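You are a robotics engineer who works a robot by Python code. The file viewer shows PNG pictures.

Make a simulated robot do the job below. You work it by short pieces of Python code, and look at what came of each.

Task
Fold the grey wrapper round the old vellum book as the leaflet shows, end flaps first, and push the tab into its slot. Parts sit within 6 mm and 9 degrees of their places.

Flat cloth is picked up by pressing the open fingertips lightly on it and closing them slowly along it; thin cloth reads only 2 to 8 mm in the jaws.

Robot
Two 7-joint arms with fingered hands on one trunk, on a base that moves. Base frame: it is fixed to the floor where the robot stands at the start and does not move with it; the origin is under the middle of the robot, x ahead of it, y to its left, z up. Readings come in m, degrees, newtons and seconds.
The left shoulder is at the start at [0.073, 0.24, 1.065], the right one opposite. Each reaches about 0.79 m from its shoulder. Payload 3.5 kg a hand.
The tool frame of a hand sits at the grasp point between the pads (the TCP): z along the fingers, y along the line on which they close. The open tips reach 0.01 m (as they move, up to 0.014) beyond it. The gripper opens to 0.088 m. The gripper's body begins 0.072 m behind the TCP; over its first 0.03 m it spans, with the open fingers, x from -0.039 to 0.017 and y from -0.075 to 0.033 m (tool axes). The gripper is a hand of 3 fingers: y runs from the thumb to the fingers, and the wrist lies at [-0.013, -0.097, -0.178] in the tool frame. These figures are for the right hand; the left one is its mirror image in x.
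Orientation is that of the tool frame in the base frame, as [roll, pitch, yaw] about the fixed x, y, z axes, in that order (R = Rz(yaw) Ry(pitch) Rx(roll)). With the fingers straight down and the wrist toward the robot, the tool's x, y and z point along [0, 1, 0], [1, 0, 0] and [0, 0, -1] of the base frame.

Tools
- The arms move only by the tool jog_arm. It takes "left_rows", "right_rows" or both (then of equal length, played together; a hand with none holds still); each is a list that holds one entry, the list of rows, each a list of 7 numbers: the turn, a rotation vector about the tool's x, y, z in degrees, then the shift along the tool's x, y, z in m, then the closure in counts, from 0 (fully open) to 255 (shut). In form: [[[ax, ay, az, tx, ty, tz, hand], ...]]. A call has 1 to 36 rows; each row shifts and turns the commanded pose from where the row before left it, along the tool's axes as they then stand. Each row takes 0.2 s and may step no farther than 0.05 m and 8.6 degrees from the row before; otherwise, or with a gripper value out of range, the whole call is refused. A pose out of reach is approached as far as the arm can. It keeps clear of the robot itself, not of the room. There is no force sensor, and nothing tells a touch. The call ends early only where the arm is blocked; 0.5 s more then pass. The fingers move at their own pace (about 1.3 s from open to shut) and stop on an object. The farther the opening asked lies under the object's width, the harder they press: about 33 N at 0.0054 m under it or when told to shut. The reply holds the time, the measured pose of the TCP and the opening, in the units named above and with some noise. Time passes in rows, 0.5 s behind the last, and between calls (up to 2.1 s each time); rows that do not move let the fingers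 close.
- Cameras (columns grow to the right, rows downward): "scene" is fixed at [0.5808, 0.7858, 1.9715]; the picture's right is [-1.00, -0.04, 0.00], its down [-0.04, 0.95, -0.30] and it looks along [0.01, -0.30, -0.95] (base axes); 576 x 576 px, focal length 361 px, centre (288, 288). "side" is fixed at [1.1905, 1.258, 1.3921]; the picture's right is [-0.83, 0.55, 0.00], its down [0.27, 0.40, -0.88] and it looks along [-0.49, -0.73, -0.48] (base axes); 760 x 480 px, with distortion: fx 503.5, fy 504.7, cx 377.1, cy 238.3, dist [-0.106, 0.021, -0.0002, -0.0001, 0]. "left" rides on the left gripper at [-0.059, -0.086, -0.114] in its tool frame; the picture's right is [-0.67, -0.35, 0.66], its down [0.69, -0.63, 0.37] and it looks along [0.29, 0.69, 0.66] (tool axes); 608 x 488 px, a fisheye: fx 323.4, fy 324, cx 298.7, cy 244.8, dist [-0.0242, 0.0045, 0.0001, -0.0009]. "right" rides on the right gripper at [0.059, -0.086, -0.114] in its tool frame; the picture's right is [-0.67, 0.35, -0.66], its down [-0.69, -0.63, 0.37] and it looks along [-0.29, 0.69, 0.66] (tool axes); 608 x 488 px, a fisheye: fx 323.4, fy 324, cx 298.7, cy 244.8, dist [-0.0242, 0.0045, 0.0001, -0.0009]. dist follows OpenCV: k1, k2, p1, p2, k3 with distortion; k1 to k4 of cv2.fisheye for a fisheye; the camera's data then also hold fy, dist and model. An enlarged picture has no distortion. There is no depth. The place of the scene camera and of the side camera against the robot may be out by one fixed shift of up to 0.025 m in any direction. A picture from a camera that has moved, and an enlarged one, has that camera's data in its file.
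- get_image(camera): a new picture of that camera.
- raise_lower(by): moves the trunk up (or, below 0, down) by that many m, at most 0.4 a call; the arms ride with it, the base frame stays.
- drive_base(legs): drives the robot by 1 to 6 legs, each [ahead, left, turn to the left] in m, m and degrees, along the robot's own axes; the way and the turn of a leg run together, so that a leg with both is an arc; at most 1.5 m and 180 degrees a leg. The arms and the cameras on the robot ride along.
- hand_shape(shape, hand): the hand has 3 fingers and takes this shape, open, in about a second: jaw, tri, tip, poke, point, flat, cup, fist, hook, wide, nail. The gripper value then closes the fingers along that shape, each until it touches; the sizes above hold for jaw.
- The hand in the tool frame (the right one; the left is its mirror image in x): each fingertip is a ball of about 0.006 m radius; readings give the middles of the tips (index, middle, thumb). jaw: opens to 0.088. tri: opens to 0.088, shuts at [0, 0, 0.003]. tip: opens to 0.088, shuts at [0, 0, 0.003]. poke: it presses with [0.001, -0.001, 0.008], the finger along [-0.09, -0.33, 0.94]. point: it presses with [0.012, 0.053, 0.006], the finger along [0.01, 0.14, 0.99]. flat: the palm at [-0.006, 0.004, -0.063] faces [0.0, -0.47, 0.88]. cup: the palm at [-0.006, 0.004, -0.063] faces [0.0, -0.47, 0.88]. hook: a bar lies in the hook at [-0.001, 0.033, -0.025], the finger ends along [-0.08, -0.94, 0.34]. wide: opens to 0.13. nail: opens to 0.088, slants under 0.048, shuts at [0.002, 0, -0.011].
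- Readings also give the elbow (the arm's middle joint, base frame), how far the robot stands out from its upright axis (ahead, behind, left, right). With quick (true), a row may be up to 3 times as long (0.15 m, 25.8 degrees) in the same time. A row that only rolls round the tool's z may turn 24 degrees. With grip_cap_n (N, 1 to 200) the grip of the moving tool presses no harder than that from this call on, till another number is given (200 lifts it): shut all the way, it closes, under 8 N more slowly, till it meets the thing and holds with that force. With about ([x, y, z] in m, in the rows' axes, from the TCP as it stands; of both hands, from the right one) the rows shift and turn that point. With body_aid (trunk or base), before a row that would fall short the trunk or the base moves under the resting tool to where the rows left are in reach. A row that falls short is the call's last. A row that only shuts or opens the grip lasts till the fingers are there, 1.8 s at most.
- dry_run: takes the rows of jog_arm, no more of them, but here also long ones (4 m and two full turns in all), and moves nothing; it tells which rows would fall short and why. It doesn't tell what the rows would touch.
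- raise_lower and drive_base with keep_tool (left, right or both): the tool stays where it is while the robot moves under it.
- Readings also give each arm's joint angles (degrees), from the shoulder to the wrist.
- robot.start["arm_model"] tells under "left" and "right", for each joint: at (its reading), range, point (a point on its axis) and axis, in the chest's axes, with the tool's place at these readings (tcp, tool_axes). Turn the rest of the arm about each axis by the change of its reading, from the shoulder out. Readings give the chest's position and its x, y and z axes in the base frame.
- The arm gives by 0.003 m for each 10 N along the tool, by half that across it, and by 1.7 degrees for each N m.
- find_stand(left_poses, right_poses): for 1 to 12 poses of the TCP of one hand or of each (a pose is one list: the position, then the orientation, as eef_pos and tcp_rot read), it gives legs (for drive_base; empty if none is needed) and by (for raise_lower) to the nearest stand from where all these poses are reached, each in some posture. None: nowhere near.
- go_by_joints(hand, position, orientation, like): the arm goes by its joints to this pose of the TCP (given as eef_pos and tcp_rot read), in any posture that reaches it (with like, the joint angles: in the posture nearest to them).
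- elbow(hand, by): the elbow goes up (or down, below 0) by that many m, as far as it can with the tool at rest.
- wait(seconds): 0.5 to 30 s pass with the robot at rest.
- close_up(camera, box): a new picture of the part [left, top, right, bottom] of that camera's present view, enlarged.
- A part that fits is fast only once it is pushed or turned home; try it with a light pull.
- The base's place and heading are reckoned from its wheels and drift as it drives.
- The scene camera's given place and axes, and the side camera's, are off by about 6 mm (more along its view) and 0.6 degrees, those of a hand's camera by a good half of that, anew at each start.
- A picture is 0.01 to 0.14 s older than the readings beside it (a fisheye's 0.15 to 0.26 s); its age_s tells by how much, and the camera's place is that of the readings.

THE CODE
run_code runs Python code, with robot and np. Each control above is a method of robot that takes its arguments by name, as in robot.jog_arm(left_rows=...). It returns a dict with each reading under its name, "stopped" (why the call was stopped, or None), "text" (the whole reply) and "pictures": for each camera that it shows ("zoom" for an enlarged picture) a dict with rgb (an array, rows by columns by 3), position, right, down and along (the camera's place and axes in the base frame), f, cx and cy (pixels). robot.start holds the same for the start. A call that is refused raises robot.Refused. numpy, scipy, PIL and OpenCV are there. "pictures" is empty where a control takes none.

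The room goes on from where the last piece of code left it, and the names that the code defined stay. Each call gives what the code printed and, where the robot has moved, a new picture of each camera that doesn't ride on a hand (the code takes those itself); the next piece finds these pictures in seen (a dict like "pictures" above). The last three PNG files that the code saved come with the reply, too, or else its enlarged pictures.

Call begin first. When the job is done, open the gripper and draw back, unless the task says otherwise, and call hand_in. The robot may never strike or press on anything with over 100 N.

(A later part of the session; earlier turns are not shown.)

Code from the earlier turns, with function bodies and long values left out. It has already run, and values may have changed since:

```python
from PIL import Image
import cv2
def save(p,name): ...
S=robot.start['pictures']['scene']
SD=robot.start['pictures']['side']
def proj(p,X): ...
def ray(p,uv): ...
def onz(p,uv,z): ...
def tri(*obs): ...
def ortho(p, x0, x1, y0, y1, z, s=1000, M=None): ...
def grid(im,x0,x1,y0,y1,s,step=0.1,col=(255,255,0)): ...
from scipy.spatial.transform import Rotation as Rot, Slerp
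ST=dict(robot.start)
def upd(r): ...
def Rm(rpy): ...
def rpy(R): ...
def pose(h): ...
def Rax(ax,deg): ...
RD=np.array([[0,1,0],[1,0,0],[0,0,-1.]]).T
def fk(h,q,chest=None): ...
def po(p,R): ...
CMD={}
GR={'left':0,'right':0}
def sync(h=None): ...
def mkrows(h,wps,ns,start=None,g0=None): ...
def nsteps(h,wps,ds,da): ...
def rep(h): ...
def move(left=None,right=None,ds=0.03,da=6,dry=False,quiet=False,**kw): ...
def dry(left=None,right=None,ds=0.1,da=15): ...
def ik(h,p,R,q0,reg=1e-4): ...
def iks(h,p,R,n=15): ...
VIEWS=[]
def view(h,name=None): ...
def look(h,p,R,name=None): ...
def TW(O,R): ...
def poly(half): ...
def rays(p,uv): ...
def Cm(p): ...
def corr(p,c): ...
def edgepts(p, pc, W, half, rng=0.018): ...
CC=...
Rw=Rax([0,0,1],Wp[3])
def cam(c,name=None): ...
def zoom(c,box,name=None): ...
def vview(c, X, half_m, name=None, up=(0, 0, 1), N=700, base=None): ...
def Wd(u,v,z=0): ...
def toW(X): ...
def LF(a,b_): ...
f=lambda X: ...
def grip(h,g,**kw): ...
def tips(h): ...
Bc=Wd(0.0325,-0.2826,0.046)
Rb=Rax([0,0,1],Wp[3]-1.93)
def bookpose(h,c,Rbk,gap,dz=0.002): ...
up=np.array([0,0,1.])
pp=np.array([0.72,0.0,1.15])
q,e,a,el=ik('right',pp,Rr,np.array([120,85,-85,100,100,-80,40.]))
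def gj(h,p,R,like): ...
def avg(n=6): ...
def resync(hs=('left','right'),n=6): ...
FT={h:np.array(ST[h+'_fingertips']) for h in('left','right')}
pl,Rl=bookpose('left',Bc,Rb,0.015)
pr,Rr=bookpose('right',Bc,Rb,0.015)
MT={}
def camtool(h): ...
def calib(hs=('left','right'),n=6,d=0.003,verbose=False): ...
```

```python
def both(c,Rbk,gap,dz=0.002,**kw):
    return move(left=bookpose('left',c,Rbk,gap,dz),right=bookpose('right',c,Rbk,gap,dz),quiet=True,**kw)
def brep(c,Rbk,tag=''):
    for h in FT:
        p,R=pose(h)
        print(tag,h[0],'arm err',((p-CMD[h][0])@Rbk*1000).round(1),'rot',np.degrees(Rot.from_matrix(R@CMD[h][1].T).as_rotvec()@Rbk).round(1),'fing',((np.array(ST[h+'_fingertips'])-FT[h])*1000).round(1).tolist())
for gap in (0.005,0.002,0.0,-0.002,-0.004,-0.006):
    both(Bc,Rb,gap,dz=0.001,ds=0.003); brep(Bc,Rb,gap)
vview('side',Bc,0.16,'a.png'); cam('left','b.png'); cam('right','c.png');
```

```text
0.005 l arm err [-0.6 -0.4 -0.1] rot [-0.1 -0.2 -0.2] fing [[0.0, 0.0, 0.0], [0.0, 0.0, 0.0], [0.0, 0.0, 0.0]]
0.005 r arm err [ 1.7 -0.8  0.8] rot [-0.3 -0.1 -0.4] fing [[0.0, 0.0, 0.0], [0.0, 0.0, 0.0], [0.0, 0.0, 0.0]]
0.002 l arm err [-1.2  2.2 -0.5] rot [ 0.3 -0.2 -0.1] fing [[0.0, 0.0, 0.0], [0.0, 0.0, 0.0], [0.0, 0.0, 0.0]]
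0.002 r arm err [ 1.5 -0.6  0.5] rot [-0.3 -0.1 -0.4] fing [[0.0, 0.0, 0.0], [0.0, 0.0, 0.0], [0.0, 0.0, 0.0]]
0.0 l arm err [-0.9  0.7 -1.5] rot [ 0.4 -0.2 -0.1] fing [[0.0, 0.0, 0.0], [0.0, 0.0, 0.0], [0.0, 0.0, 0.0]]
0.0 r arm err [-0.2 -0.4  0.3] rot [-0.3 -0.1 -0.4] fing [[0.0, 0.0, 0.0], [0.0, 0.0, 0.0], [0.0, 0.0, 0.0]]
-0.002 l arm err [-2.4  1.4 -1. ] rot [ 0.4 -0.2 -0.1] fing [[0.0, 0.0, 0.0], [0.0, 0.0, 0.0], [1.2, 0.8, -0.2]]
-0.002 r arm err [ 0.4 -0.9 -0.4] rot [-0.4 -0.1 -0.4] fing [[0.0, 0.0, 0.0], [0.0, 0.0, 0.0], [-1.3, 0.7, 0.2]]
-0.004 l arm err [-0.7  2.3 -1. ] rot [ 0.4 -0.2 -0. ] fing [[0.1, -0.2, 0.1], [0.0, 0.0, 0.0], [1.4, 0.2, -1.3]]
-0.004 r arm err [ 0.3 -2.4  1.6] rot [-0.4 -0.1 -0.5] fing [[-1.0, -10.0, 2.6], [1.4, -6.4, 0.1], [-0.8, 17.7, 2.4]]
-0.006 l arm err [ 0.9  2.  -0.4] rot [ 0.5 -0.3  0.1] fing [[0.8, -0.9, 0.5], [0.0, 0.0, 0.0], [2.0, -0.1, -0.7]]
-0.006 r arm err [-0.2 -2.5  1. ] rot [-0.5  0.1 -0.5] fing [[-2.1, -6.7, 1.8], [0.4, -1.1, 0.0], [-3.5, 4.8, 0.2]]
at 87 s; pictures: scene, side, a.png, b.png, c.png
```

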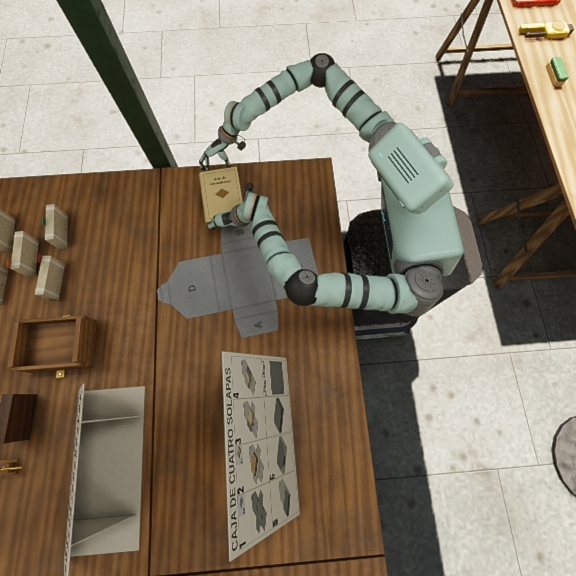

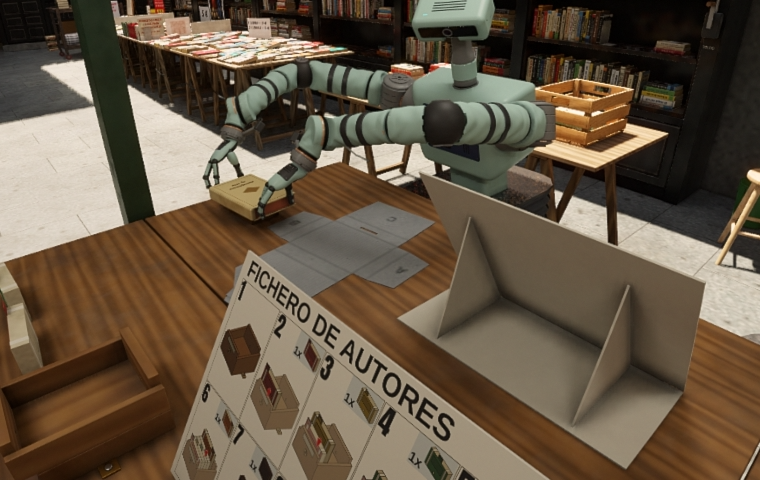

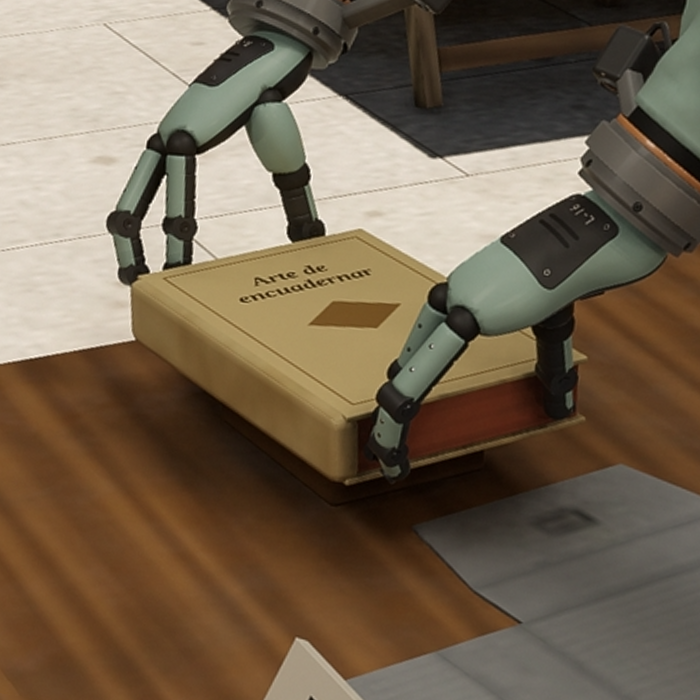

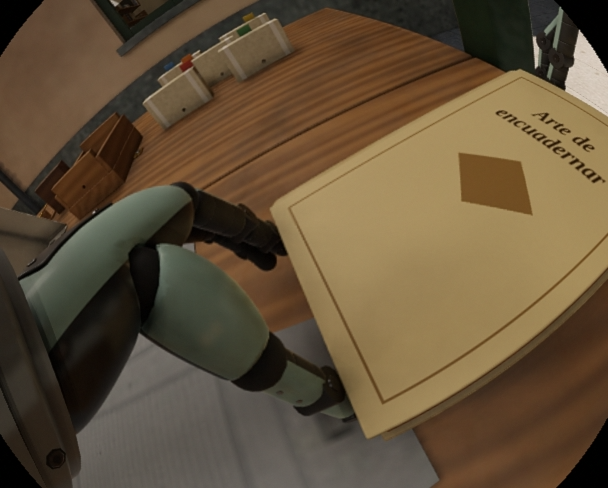

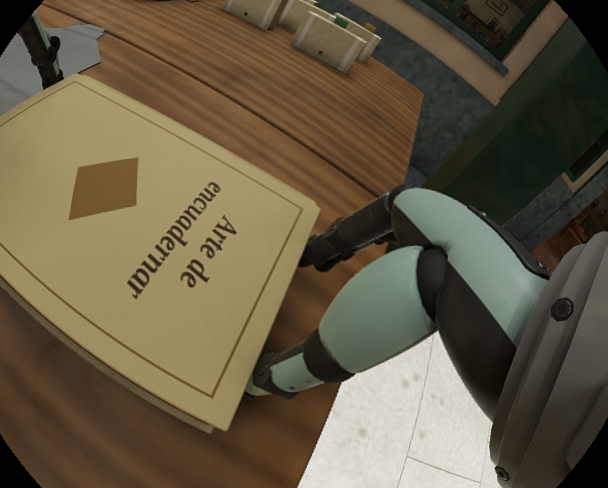

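```python
for i in range(4):
    upd(robot.wait(seconds=0.7)); brep(Bc,Rb,i); print(ST['left_opening'],ST['right_opening'])
for i in range(3):
    both(Bc,Rb,-0.006,dz=0.001); brep(Bc,Rb,'j'); print(ST['left_opening'],ST['right_opening'])
```

```text
0 l arm err [ 1.   1.8 -0.4] rot [ 0.3 -0.2  0.3] fing [[-0.3, 0.5, 0.0], [0.0, 0.0, 0.0], [0.6, 1.2, 0.5]]
0 r arm err [ 1.  -2.2  1.1] rot [-0.5  0.1 -0.5] fing [[-3.4, -7.1, 1.5], [1.6, -2.9, 0.4], [-3.3, 8.8, 1.5]]
0.0785 0.0761
1 l arm err [ 0.8  1.7 -0.6] rot [ 0.3 -0.2  0.3] fing [[-0.3, 0.5, 0.0], [0.0, 0.0, 0.0], [0.6, -0.1, -1.1]]
1 r arm err [ 0.7 -2.4  1. ] rot [-0.5  0.1 -0.6] fing [[-2.6, -5.1, 2.3], [0.3, -0.8, 0.7], [-4.7, 4.8, 1.2]]
0.0771 0.0792
2 l arm err [ 0.7  1.6 -0.6] rot [ 0.3 -0.3  0.1] fing [[0.0, 0.6, 0.7], [0.0, 0.0, 0.0], [-0.5, 1.3, -1.0]]
2 r arm err [ 1.1 -2.6  1.1] rot [-0.5  0.  -0.7] fing [[-3.4, -7.1, 2.1], [0.5, -3.6, -0.2], [-3.8, 10.3, 1.0]]
0.0771 0.0772
3 l arm err [ 0.9  1.7 -0.6] rot [ 0.3 -0.3  0.1] fing [[0.0, 0.8, 0.4], [0.0, 0.0, 0.0], [-0.1, 0.3, -1.4]]
3 r arm err [ 0.9 -2.5  0.9] rot [-0.5  0.  -0.7] fing [[-3.1, -6.9, 1.5], [1.4, -0.5, 0.0], [-4.0, 7.1, 0.5]]
0.0755 0.0778
j l arm err [ 0.9  1.7 -0.4] rot [ 0.3 -0.2  0.2] fing [[0.0, 0.8, 0.4], [0.0, 0.0, 0.0], [0.3, -0.1, -0.4]]
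j r arm err [ 1.  -2.6  1.1] rot [-0.5  0.  -0.7] fing [[-3.6, -7.4, 3.3], [1.4, -3.1, -0.5], [-4.2, 10.0, 1.3]]
0.0775 0.0764
j l arm err [ 0.9  1.7 -0.4] rot [ 0.3 -0.2  0.2] fing [[0.0, 0.8, 0.4], [0.0, 0.0, 0.0], [0.3, -0.1, -0.4]]
j r arm err [ 0.8 -2.4  1. ] rot [-0.5  0.  -0.7] fing [[-3.3, -6.2, 2.2], [1.7, -1.3, -0.1], [-4.4, 5.0, 1.4]]
0.0776 0.0788
j l arm err [ 0.9  1.9 -0.3] rot [ 0.3 -0.2  0.3] fing [[-1.2, 0.2, 0.9], [0.0, 0.0, 0.0], [0.3, -0.1, -0.4]]
j r arm err [ 0.7 -2.6  1. ] rot [-0.6  0.2 -0.6] fing [[-3.3, -6.2, 2.2], [1.4, -2.5, 0.5], [-4.4, 6.4, 0.8]]
0.0784 0.0776
at 92 s; pictures: scene, side
```

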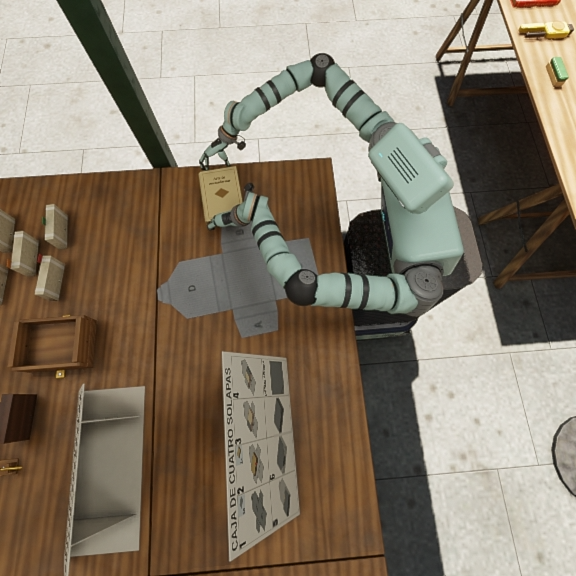

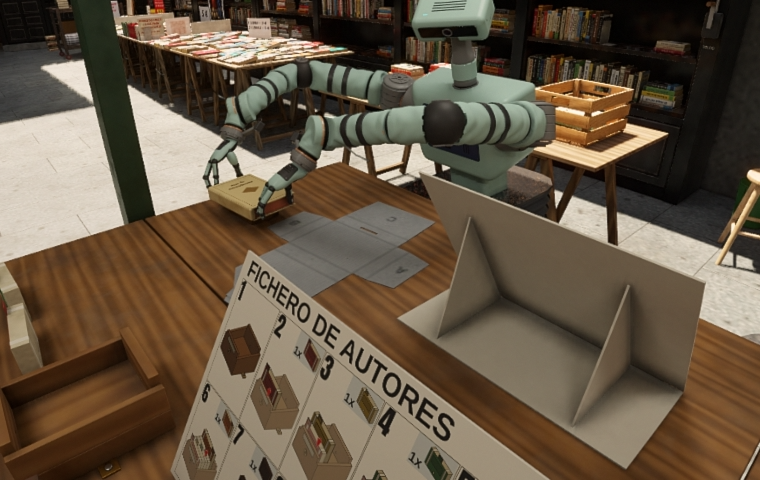

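```python
both(Bc,Rb,0.012,dz=0.001,ds=0.003)
r=upd(robot.jog_arm(left_rows=[[[0,0,0,0,0,0,0.]]*3],right_rows=[[[0,0,0,0,0,0,0.]]*3])); GR['left']=GR['right']=0
upd(robot.wait(seconds=1))
FT={h:np.array(ST[h+'_fingertips']) for h in('left','right')}; print(FT)
def booktop(c_guess,Rg,name=None,cams=('scene',)):
    M=TW([c_guess[0],c_guess[1],0],Rg); ims=[]
    for c in cams:
        if c in('scene','side'):
            uv=proj(corr(S if c=='scene' else SD,CC[c]),c_guess); w=48 if c=='scene' else 70
            p=zoom(c,[uv[0]-w,uv[1]-w*(1 if c=='scene' else .63),uv[0]+w,uv[1]+w*(1 if c=='scene' else .63)])
        else: p=cam(c)
        im=ortho(p,-0.09,0.09,-0.12,0.12,c_guess[2]+0.0162,2500,M); im=grid(im,-0.09,0.09,-0.12,0.12,2500,0.05)
        cv2.rectangle(im,(int((0.12-0.095)*2500),int((0.09-0.065)*2500)),(int((0.12+0.095)*2500),int((0.09+0.065)*2500)),(0,255,255),1); ims.append(im)
    Image.fromarray(np.hstack(ims)).save(name)
booktop(Bc,Rb,'a.png',('scene','left','right'))
```

```text
{'left': array([[-0.0044,  0.0495,  0.0019],
       [ 0.009 ,  0.0498,  0.0035],
       [ 0.0004, -0.0495,  0.0012]]), 'right': array([[ 0.0057,  0.0478,  0.0028],
       [-0.0085,  0.0497,  0.0036],
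       [ 0.0004, -0.0509,  0.0006]])}
at 96 s; pictures: scene, side, a.png
```

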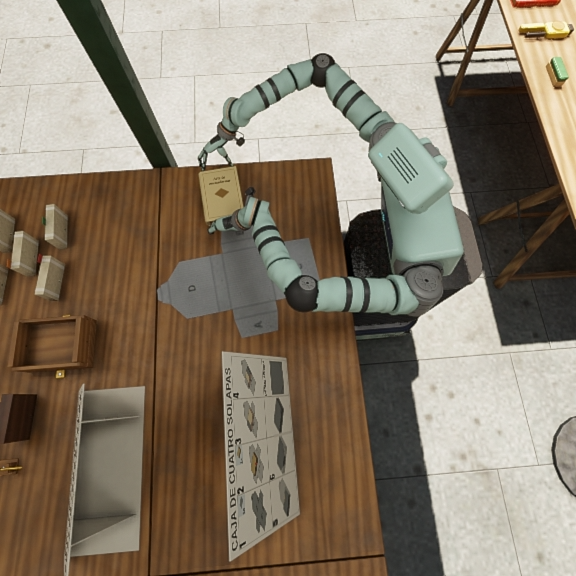

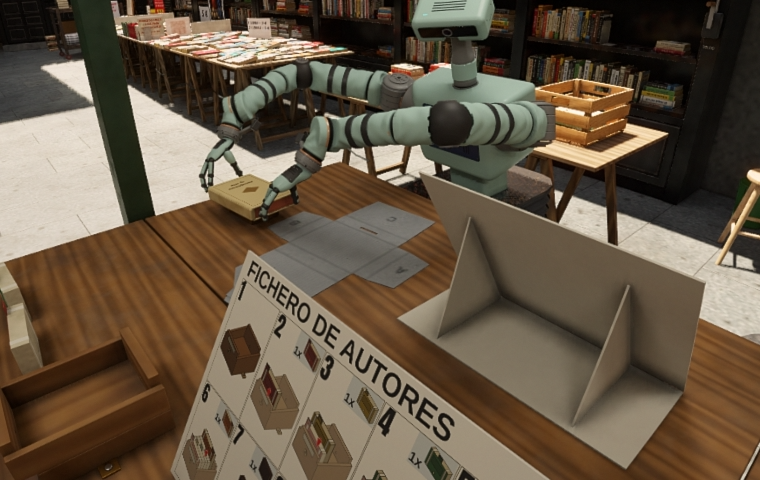

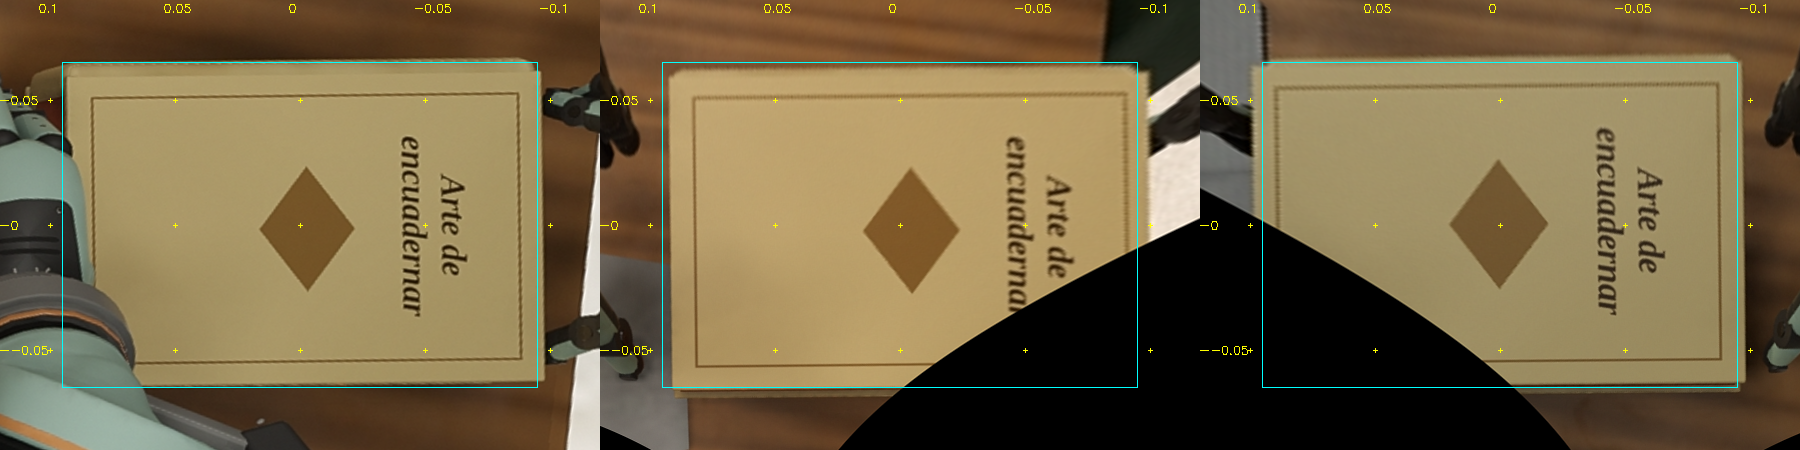

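```python
Bc=Bc+Rb@[0.0012,-0.002,0]; Rb=Rax([0,0,1],0.6)@Rb
for gap in (0.004,0.001,-0.001,-0.003,-0.005,-0.007):
    both(Bc,Rb,gap,dz=0.001,ds=0.003); brep(Bc,Rb,gap)
for i in range(3):
    upd(robot.wait(seconds=0.7)); brep(Bc,Rb,i); print(ST['left_opening'],ST['right_opening'])
vview('side',Bc,0.16,'a.png');
```

```text
0.004 l arm err [ 0.   1.6 -0.5] rot [ 0.2 -0.1 -0.2] fing [[0.0, 0.0, 0.0], [0.0, 0.0, 0.0], [0.0, 0.0, 0.0]]
0.004 r arm err [-0.3  1.4  1. ] rot [-0.3  0.1 -0.4] fing [[0.0, 0.0, 0.0], [0.0, 0.0, 0.0], [0.0, 0.0, 0.0]]
0.001 l arm err [-0.6  0.3 -0.5] rot [ 0.2 -0.1 -0.2] fing [[0.0, 0.0, 0.0], [0.0, 0.0, 0.0], [0.0, 0.0, 0.0]]
0.001 r arm err [0.7 1.1 1.3] rot [-0.3  0.1 -0.4] fing [[0.0, 0.0, 0.0], [0.0, 0.0, 0.0], [0.0, 0.0, 0.0]]
-0.001 l arm err [ 0.7 -0.4 -0.6] rot [ 0.2 -0.1 -0.2] fing [[0.0, 0.0, 0.0], [0.0, 0.0, 0.0], [0.0, 0.0, 0.0]]
-0.001 r arm err [1.2 0.3 0.3] rot [-0.3  0.1 -0.4] fing [[0.0, 0.0, 0.0], [0.0, 0.0, 0.0], [-1.2, 0.7, 0.5]]
-0.003 l arm err [-1.4  1.8 -0.4] rot [ 0.2 -0.1 -0.2] fing [[0.0, 0.6, 0.2], [0.0, 0.0, 0.0], [0.3, -1.2, -0.8]]
-0.003 r arm err [ 1.1 -1.5  1.5] rot [-0.3  0.1 -0.3] fing [[-0.4, -0.4, -0.2], [0.0, 0.0, 0.0], [-1.7, 0.0, 0.2]]
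-0.005 l arm err [-0.9  2.3  0.2] rot [ 0.3  0.  -0.1] fing [[0.0, 0.6, 0.2], [0.0, 0.0, 0.0], [1.3, -0.7, -0.7]]
-0.005 r arm err [ 0.1 -0.9 -0.5] rot [-0.4  0.1 -0.3] fing [[-2.0, 3.1, -1.3], [0.0, 0.0, 0.0], [-1.8, 1.3, 0.4]]
-0.007 l arm err [1.6 4.4 0.7] rot [ 0.4 -0.3  0.1] fing [[0.1, -3.8, 0.6], [0.0, 0.0, 0.0], [2.3, -1.8, -0.5]]
-0.007 r arm err [-0.  -3.2 -0.8] rot [-0.5  0.  -0.3] fing [[-1.9, 2.0, -0.2], [0.0, 0.0, 0.0], [-2.8, 1.9, -0.4]]
0 l arm err [1.9 4.5 0.4] rot [ 0.4 -0.1  0.5] fing [[0.1, -8.7, 2.7], [0.0, 0.0, 0.0], [-0.1, 2.0, -1.2]]
0 r arm err [ 0.5 -3.5 -0.6] rot [-0.4 -0.1 -0.7] fing [[-1.7, 1.4, 0.2], [0.0, 0.0, 0.0], [-3.7, 1.8, -0.9]]
0.0768 0.0822
1 l arm err [1.8 4.7 0.6] rot [ 0.5 -0.1  0.7] fing [[0.4, -9.5, 3.1], [0.0, 0.0, 0.0], [0.1, 2.1, -1.0]]
1 r arm err [ 0.1 -5.1 -0.3] rot [-0.5  0.1 -0.8] fing [[-0.6, 2.7, -0.6], [0.0, 0.0, 0.0], [-3.3, 3.2, -0.5]]
0.0771 0.0825
2 l arm err [1.4 4.6 0.3] rot [ 0.4 -0.1  0.6] fing [[-0.2, -8.3, 1.9], [0.0, 0.0, 0.0], [1.3, 3.5, -1.3]]
2 r arm err [ 0.4 -5.1 -0.4] rot [-0.5  0.2 -0.8] fing [[-0.6, 2.7, -0.6], [0.0, 0.0, 0.0], [-3.3, 3.2, -0.5]]
0.076 0.082
at 105 s; pictures: scene, side, a.png
```

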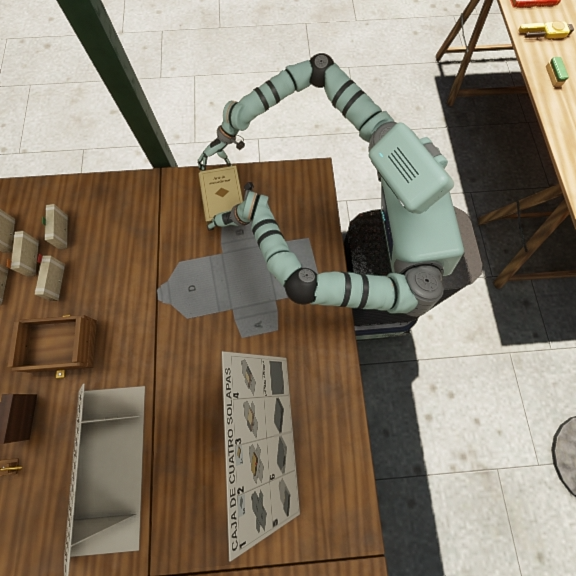

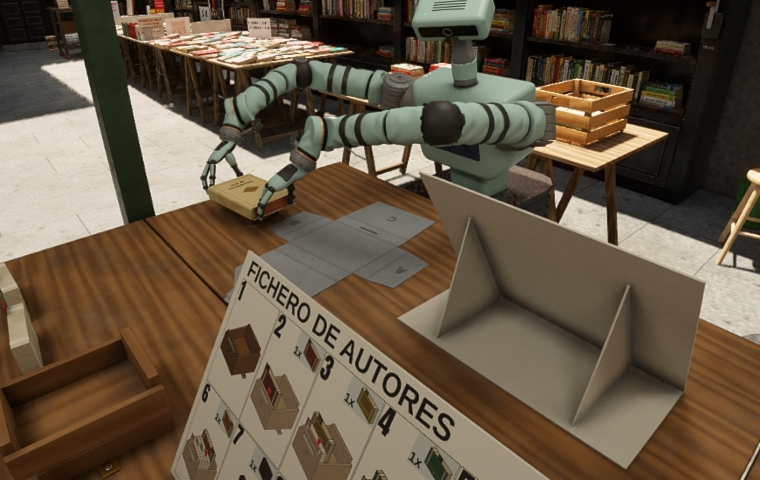

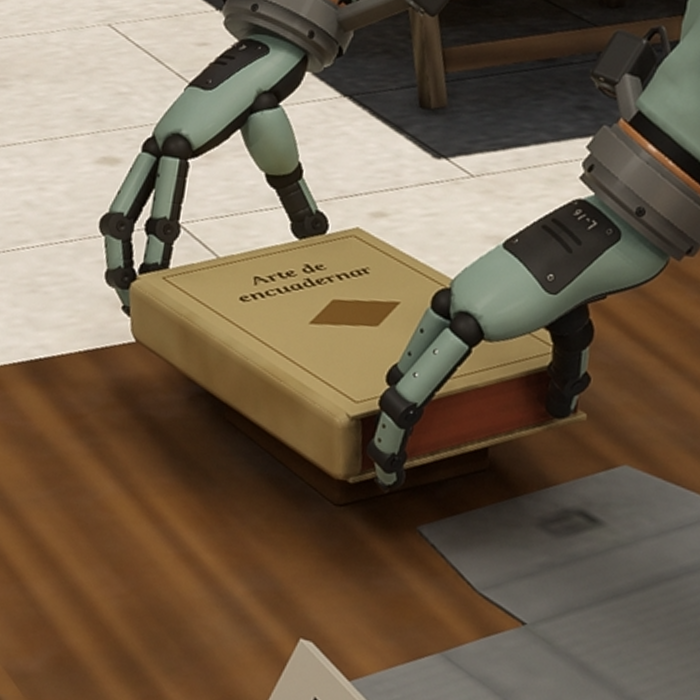

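```python
GAP=-0.006
both(Bc+up*0.008,Rb,GAP,dz=0.001,ds=0.003); brep(Bc,Rb,'lift')
Sd0=corr(SD,CC['side'])
v1=vview('side',Bc,0.14,base=Sd0)
upd(robot.wait(seconds=3)); brep(Bc,Rb,'wait')
v2=vview('side',Bc,0.14,base=Sd0)
def drawbook(v,c,R,col=(0,255,255)):
    im=v['rgb'].copy()
    for sz in(-0.016,0.016):
        P=np.array([[-.065,-.095,sz],[-.065,.095,sz],[.059,.095,sz],[.059,-.095,sz]])@R.T+c
        for u in proj(v,P): cv2.drawMarker(im,(int(round(u[0])),int(round(u[1]))),col,cv2.MARKER_CROSS,9,1)
    return im
Image.fromarray(np.hstack([drawbook(v,Bc+up*0.008,Rb) for v in(v1,v2)])).save('a.png')
```

```text
lift l arm err [ 1.5  2.8 -1.7] rot [0.4 0.1 0.7] fing [[-1.2, -10.8, 1.8], [0.0, 0.0, 0.0], [0.2, 3.7, 0.1]]
lift r arm err [ 0.8 -5.3 -1.1] rot [-0.6  0.2 -0.8] fing [[-1.5, -0.3, 0.0], [0.0, 0.0, 0.0], [-3.1, 5.2, 0.2]]
wait l arm err [ 1.2  2.7 -1.6] rot [0.5 0.1 0.3] fing [[-0.5, -10.4, 1.6], [0.0, 0.0, 0.0], [1.9, 3.4, -1.3]]
wait r arm err [ 0.1 -5.7 -1.2] rot [-0.6  0.2 -1. ] fing [[-0.7, -6.4, 1.3], [0.0, 0.0, 0.0], [0.0, 5.4, 0.6]]
at 114 s; pictures: scene, side, a.png
```

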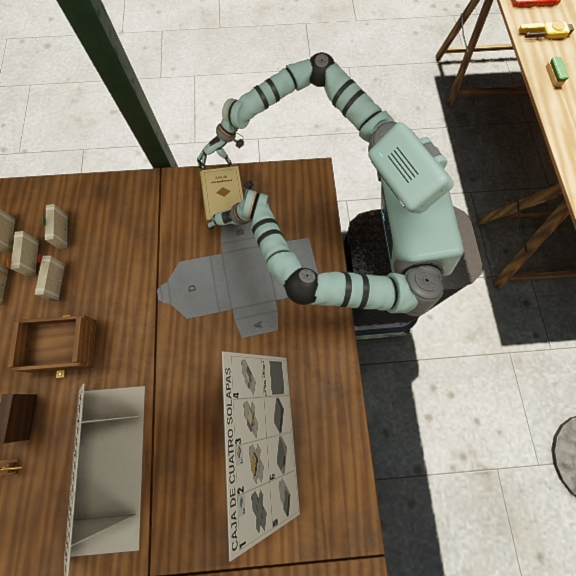

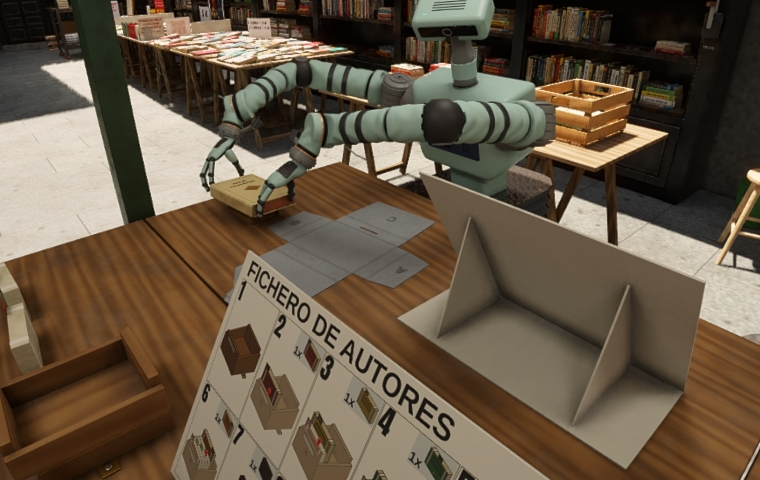

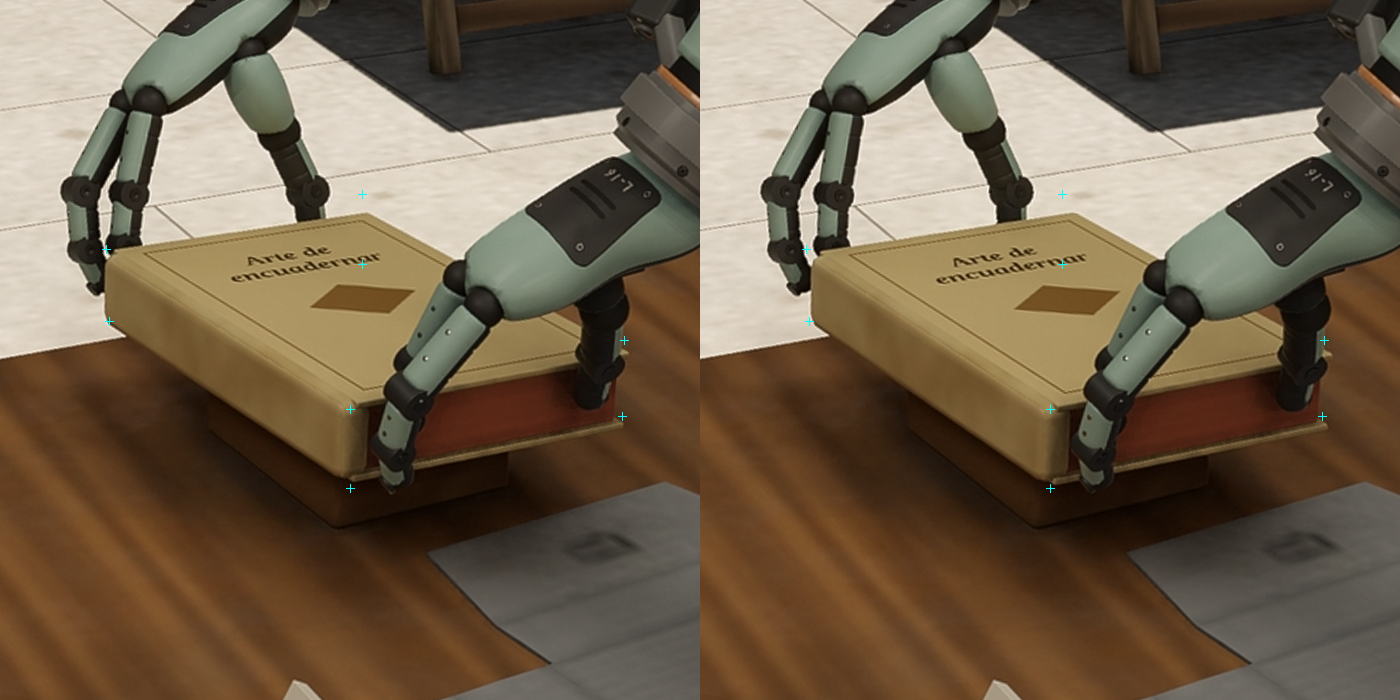

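```python
vview('right',tips('right')[2]+up*0.01,0.04,'a.png'); vview('left',tips('left')[2]+up*0.01,0.04,'b.png')
vview('side',tips('left')[2]+up*0.01,0.04,'c.png',base=Sd0)
both(Bc,Rb,GAP,dz=0.001,ds=0.002)
both(Bc,Rb,0.015,dz=0.001,ds=0.003); brep(Bc,Rb)
```

```text
l arm err [-0.2 -1.2  0.5] rot [ 0.  -0.1 -0.1] fing [[-0.4, 0.0, 0.1], [0.0, 0.0, 0.0], [-0.5, -0.6, 0.2]]
 r arm err [0.7 0.6 1. ] rot [-0.3  0.  -0.4] fing [[-0.4, 1.2, -0.5], [0.0, 0.0, 0.0], [0.4, -0.3, 0.3]]
at 123 s; pictures: scene, side, a.png, b.png, c.png
```

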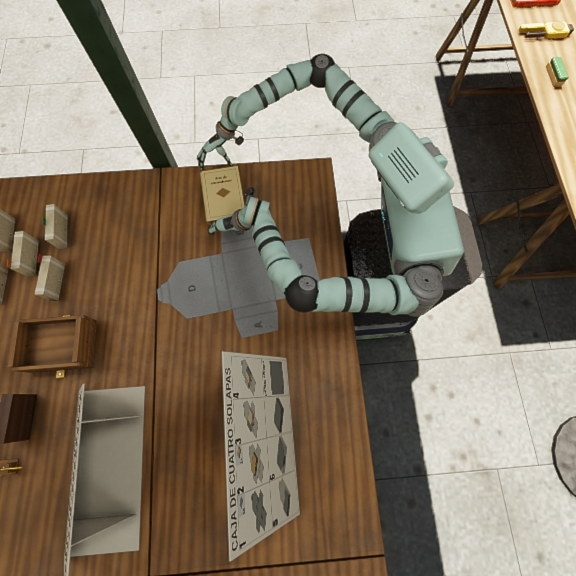

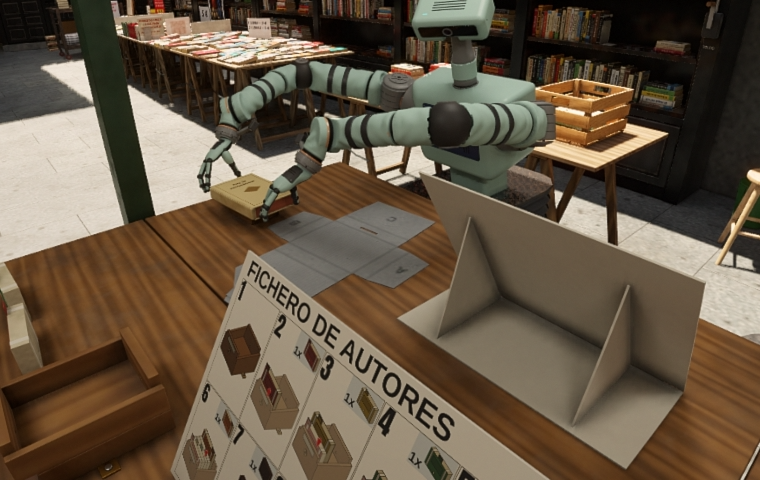

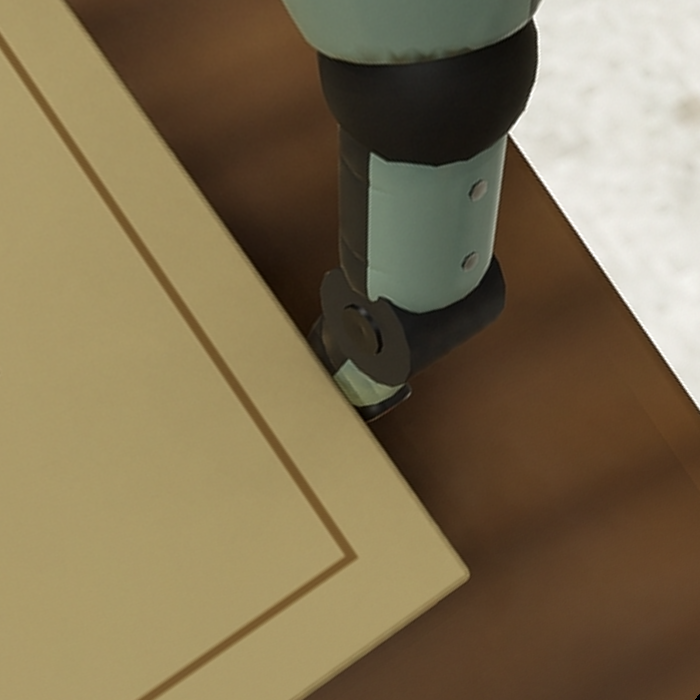

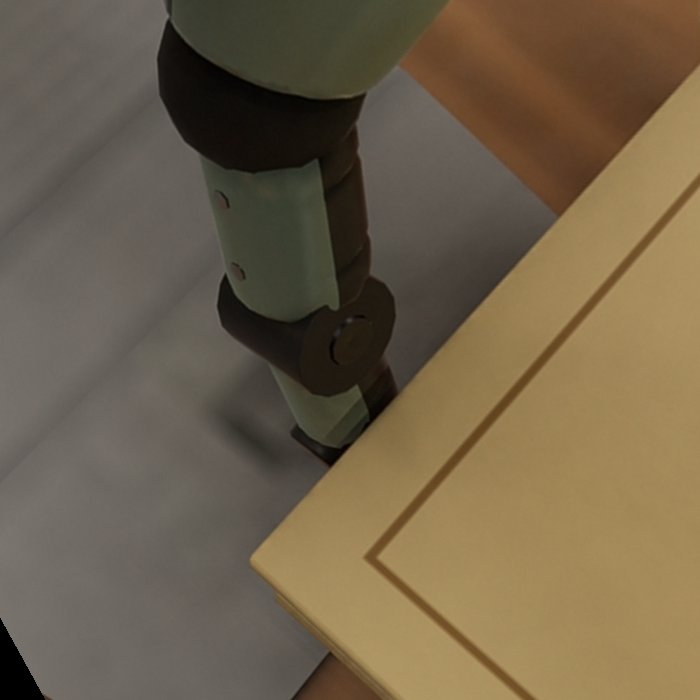

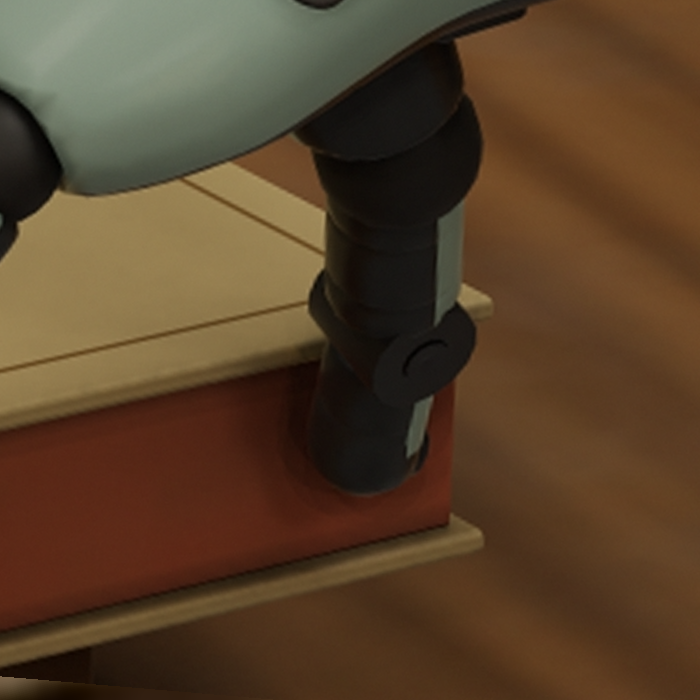

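```python
both(Bc,Rb,0.03,dz=0.005,ds=0.01)
upd(robot.hand_shape(shape='tip',hand='left')); upd(robot.hand_shape(shape='tip',hand='right'))
def grip2(g,n=1,**kw):
    r=upd(robot.jog_arm(left_rows=[[[0,0,0,0,0,0,float(g)]]*n],right_rows=[[[0,0,0,0,0,0,float(g)]]*n],**kw)); GR['left']=GR['right']=g
grip2(255); upd(robot.wait(seconds=1))
FT={h:np.array(ST[h+'_fingertips']) for h in('left','right')}; print(FT)
upd(robot.wait(seconds=1)); print(ST['left_fingertips'],ST['right_fingertips'])
booktop(Bc,Rb,'a.png',('scene','left','right'))
vview('side',Bc,0.16,'b.png',base=Sd0);
```

```text
{'left': array([[-0.0056, -0.02  , -0.01  ],
       [ 0.0085,  0.0023, -0.0437],
       [ 0.0008,  0.016 , -0.0079]]), 'right': array([[ 0.0066, -0.0174, -0.0072],
       [-0.0073,  0.0021, -0.044 ],
       [-0.0023,  0.0117, -0.005 ]])}
[[-0.0064, -0.0188, -0.0088], [0.0085, 0.0023, -0.0437], [0.0008, 0.016, -0.0079]] [[0.0032, -0.0089, -0.0011], [-0.0078, -0.0019, -0.0423], [-0.0064, 0.0031, 0.0001]]
at 135 s; pictures: scene, side, a.png, b.png
```

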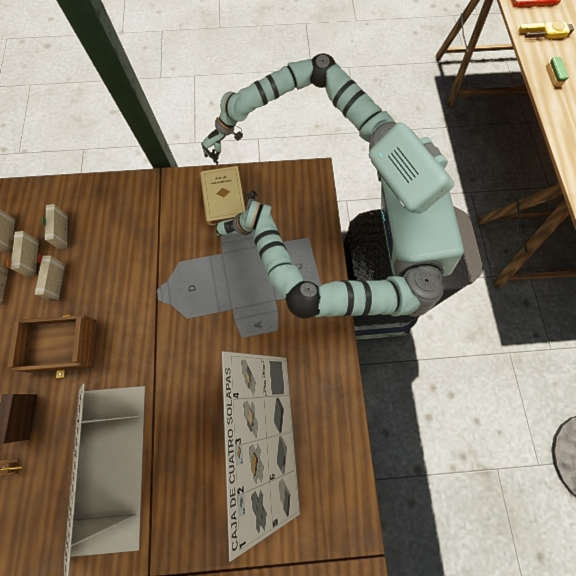

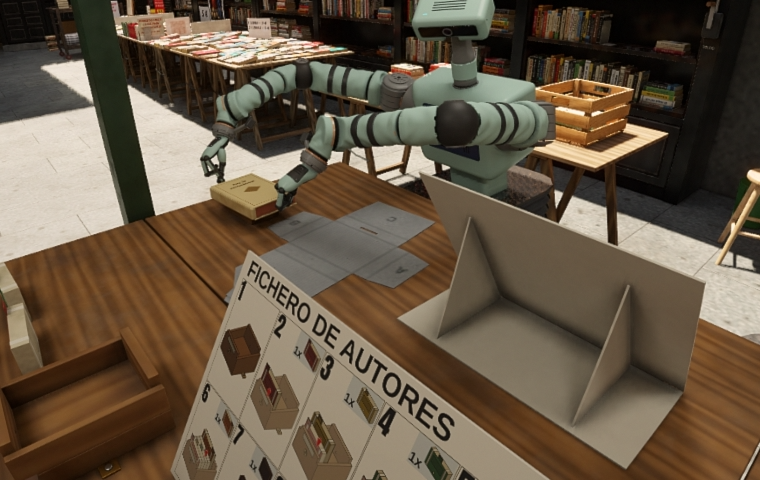

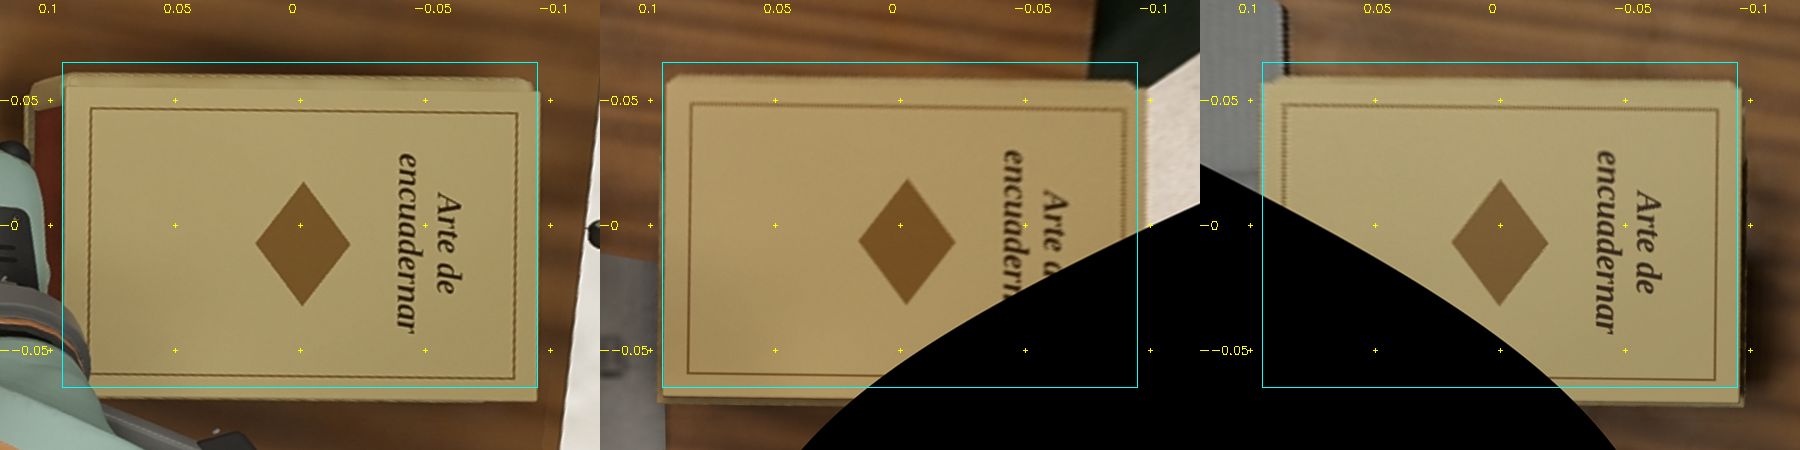

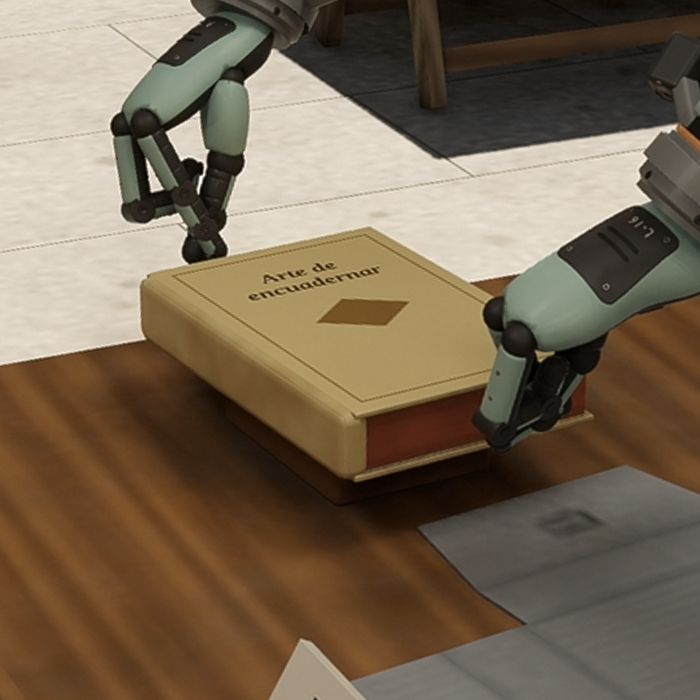

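```python
Bc=Bc+Rb@[-0.0058,0.001,0]; Rb=Rax([0,0,1],-1.0)@Rb
move(left=(CMD['left'][0]+up*0.12+Rb[:,1]*0.04,None),right=(CMD['right'][0]+up*0.12-Rb[:,1]*0.02,None))
grip2(0); upd(robot.hand_shape(shape='jaw',hand='left')); upd(robot.hand_shape(shape='jaw',hand='right'))
FT={h:np.array(ST[h+'_fingertips']) for h in('left','right')}; print(FT)
AL,BE=35,42
def bookpose(h,c,Rbk,gap,dz=0.002):
    s=1 if h=='left' else -1
    R0=Rax([0,1,0],-BE)@Rax([1,0,0],-s*AL)@Rax([0,0,1],s*90)@RD
    mid=R0@(FT[h][0]+FT[h][1])/2
    return c+Rbk@(np.array([0,s*(0.094+0.006+gap),dz])-mid), Rbk@R0
Bt=Wd(0.004,0,0.016)
for h in FT:
    p,R=bookpose(h,Bc,Rb,0.0); print(h,p,rpy(R),((p+FT[h]@R.T-Bc)@Rb).round(4)); iks(h,p,R,12)
    print('at base'); p,R=bookpose(h,Bt,Rw,0.0); iks(h,p,R,12)
```

```text
left pos [0.7748 0.3082 1.0346] err mm [-0.6 -0.7  1.1] rot err [ 0.1  0.  -0.1] open 0.0 q [122.9, 42.0, -85.7, 87.3, 99.6, -79.3, 116.1] elb [0.5088, 0.5897, 1.2051]
right pos [ 0.8528 -0.0059  1.0357] err mm [0.1 3.9 2.4] rot err [-0.3 -0.1 -0.4] open 0.0 q [105.0, 82.8, -80.6, 74.6, 129.7, -66.7, 34.8] elb [0.4903, -0.1695, 1.1628]
{'left': array([[-0.0048,  0.0468,  0.0023],
       [ 0.0098,  0.0497,  0.0032],
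       [ 0.0003, -0.0505,  0.0008]]), 'right': array([[ 0.005 ,  0.0468,  0.0027],
       [-0.007 ,  0.0458,  0.004 ],
       [-0.0008, -0.0494,  0.0012]])}
left [0.77841655 0.19641454 0.93356897] [-145.           42.         -167.44692955] [[ 0.0046  0.0991  0.0078]
 [-0.0046  0.1009 -0.0038]
 [-0.0373  0.0202  0.0468]]
[ 79. -11. -30.  72. 125. 131. -82.] [0.49 0.4  0.94]
[ 93.   4. -55.  73. 162. 125. -57.] [0.53 0.45 1.01]
[ 100.    9.  -66.   73.   79. -117. -145.] [0.54 0.46 1.05]
[ 109.   12.  -78.   73. -162.  107.  -32.] [0.54 0.46 1.09]
[ 140.    6. -122.   73.  112.  -64. -150.] [0.49 0.39 1.22]
at base
[  41.   -0.   -8.  127.   46. -152.  170.] [0.38 0.5  0.81]
[  40.  -16.    1.  127.   97.  137. -142.] [0.37 0.42 0.81]
[  43.   12.  -14.  128.   64. -159. -170.] [0.4  0.56 0.82]
[  40.  -20.    3.  127.   15. -133.  136.] [0.37 0.4  0.82]
[  40.  -21.    3.  127.   14. -132.  134.] [0.36 0.4  0.82]
[  40.  -21.    3.  127.   14. -132.  134.] [0.36 0.4  0.82]
[  40.  -21.    3.  127.   14. -132.  134.] [0.36 0.4  0.82]
[ 133.   55. -127.  129. -149.   73.   13.] [0.46 0.65 1.24]
[ 147.   42. -145.  128. -145.   54.   35.] [0.46 0.57 1.29]
right [0.80513373 0.07322862 0.93209933] [-145.          -42.           12.55307045] [[ 0.0043 -0.1008  0.0062]
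 [-0.0043 -0.0992 -0.0022]
 [-0.0378 -0.0228  0.0442]]
[  50.   16.   18.  111.  141.  135. -146.] [0.5  0.01 0.84]
[ 86. -21.  74. 112. 106. 118. 170.] [0.51 0.22 0.96]
[  60.   75.  -38.  112. -147.   81.  -66.] [ 0.48 -0.19  1.04]
[ 73.  82. -57. 112.  78. -70. 162.] [ 0.48 -0.2   1.08]
[ 82.  84. -68. 113.  77. -65. 164.] [ 0.48 -0.2   1.11]
[ 99.  86. -90. 113.  75. -57. 166.] [ 0.48 -0.19  1.14]
[-40. 145.  37. 104.  78. -30. 169.] [ 0.47 -0.12  1.23]
[-40. 145.  37. 104.  78. -30. 169.] [ 0.47 -0.12  1.23]
[-40. 145.  37. 104.  78. -30. 169.] [ 0.47 -0.12  1.23]
[ 140.   74. -145.  112. -131.   32.  -16.] [ 0.49 -0.13  1.24]
at base
[  45.  -21.  -10.  111.   18. -126.  140.] [0.41 0.19 0.83]
[  45.  -21.  -10.  111.   18. -126.  140.] [0.41 0.19 0.83]
[  52.   -1.  -23.  112.   45. -138.  170.] [0.47 0.11 0.84]
[  60.   16.  -36.  112.   63. -137. -170.] [0.53 0.05 0.88]
[  76.   32.  -55.  113.   73. -122. -157.] [0.58 0.01 0.97]
[ 101.   42.  -84.  114. -162.   96.  -26.] [0.6 0.  1.1]
[ 106.   42.  -89.  114. -158.   91.  -20.] [0.6  0.01 1.12]
[ 126.   39. -112.  113.   75.  -71. -140.] [0.57 0.05 1.21]
at 147 s; pictures: scene, side
```

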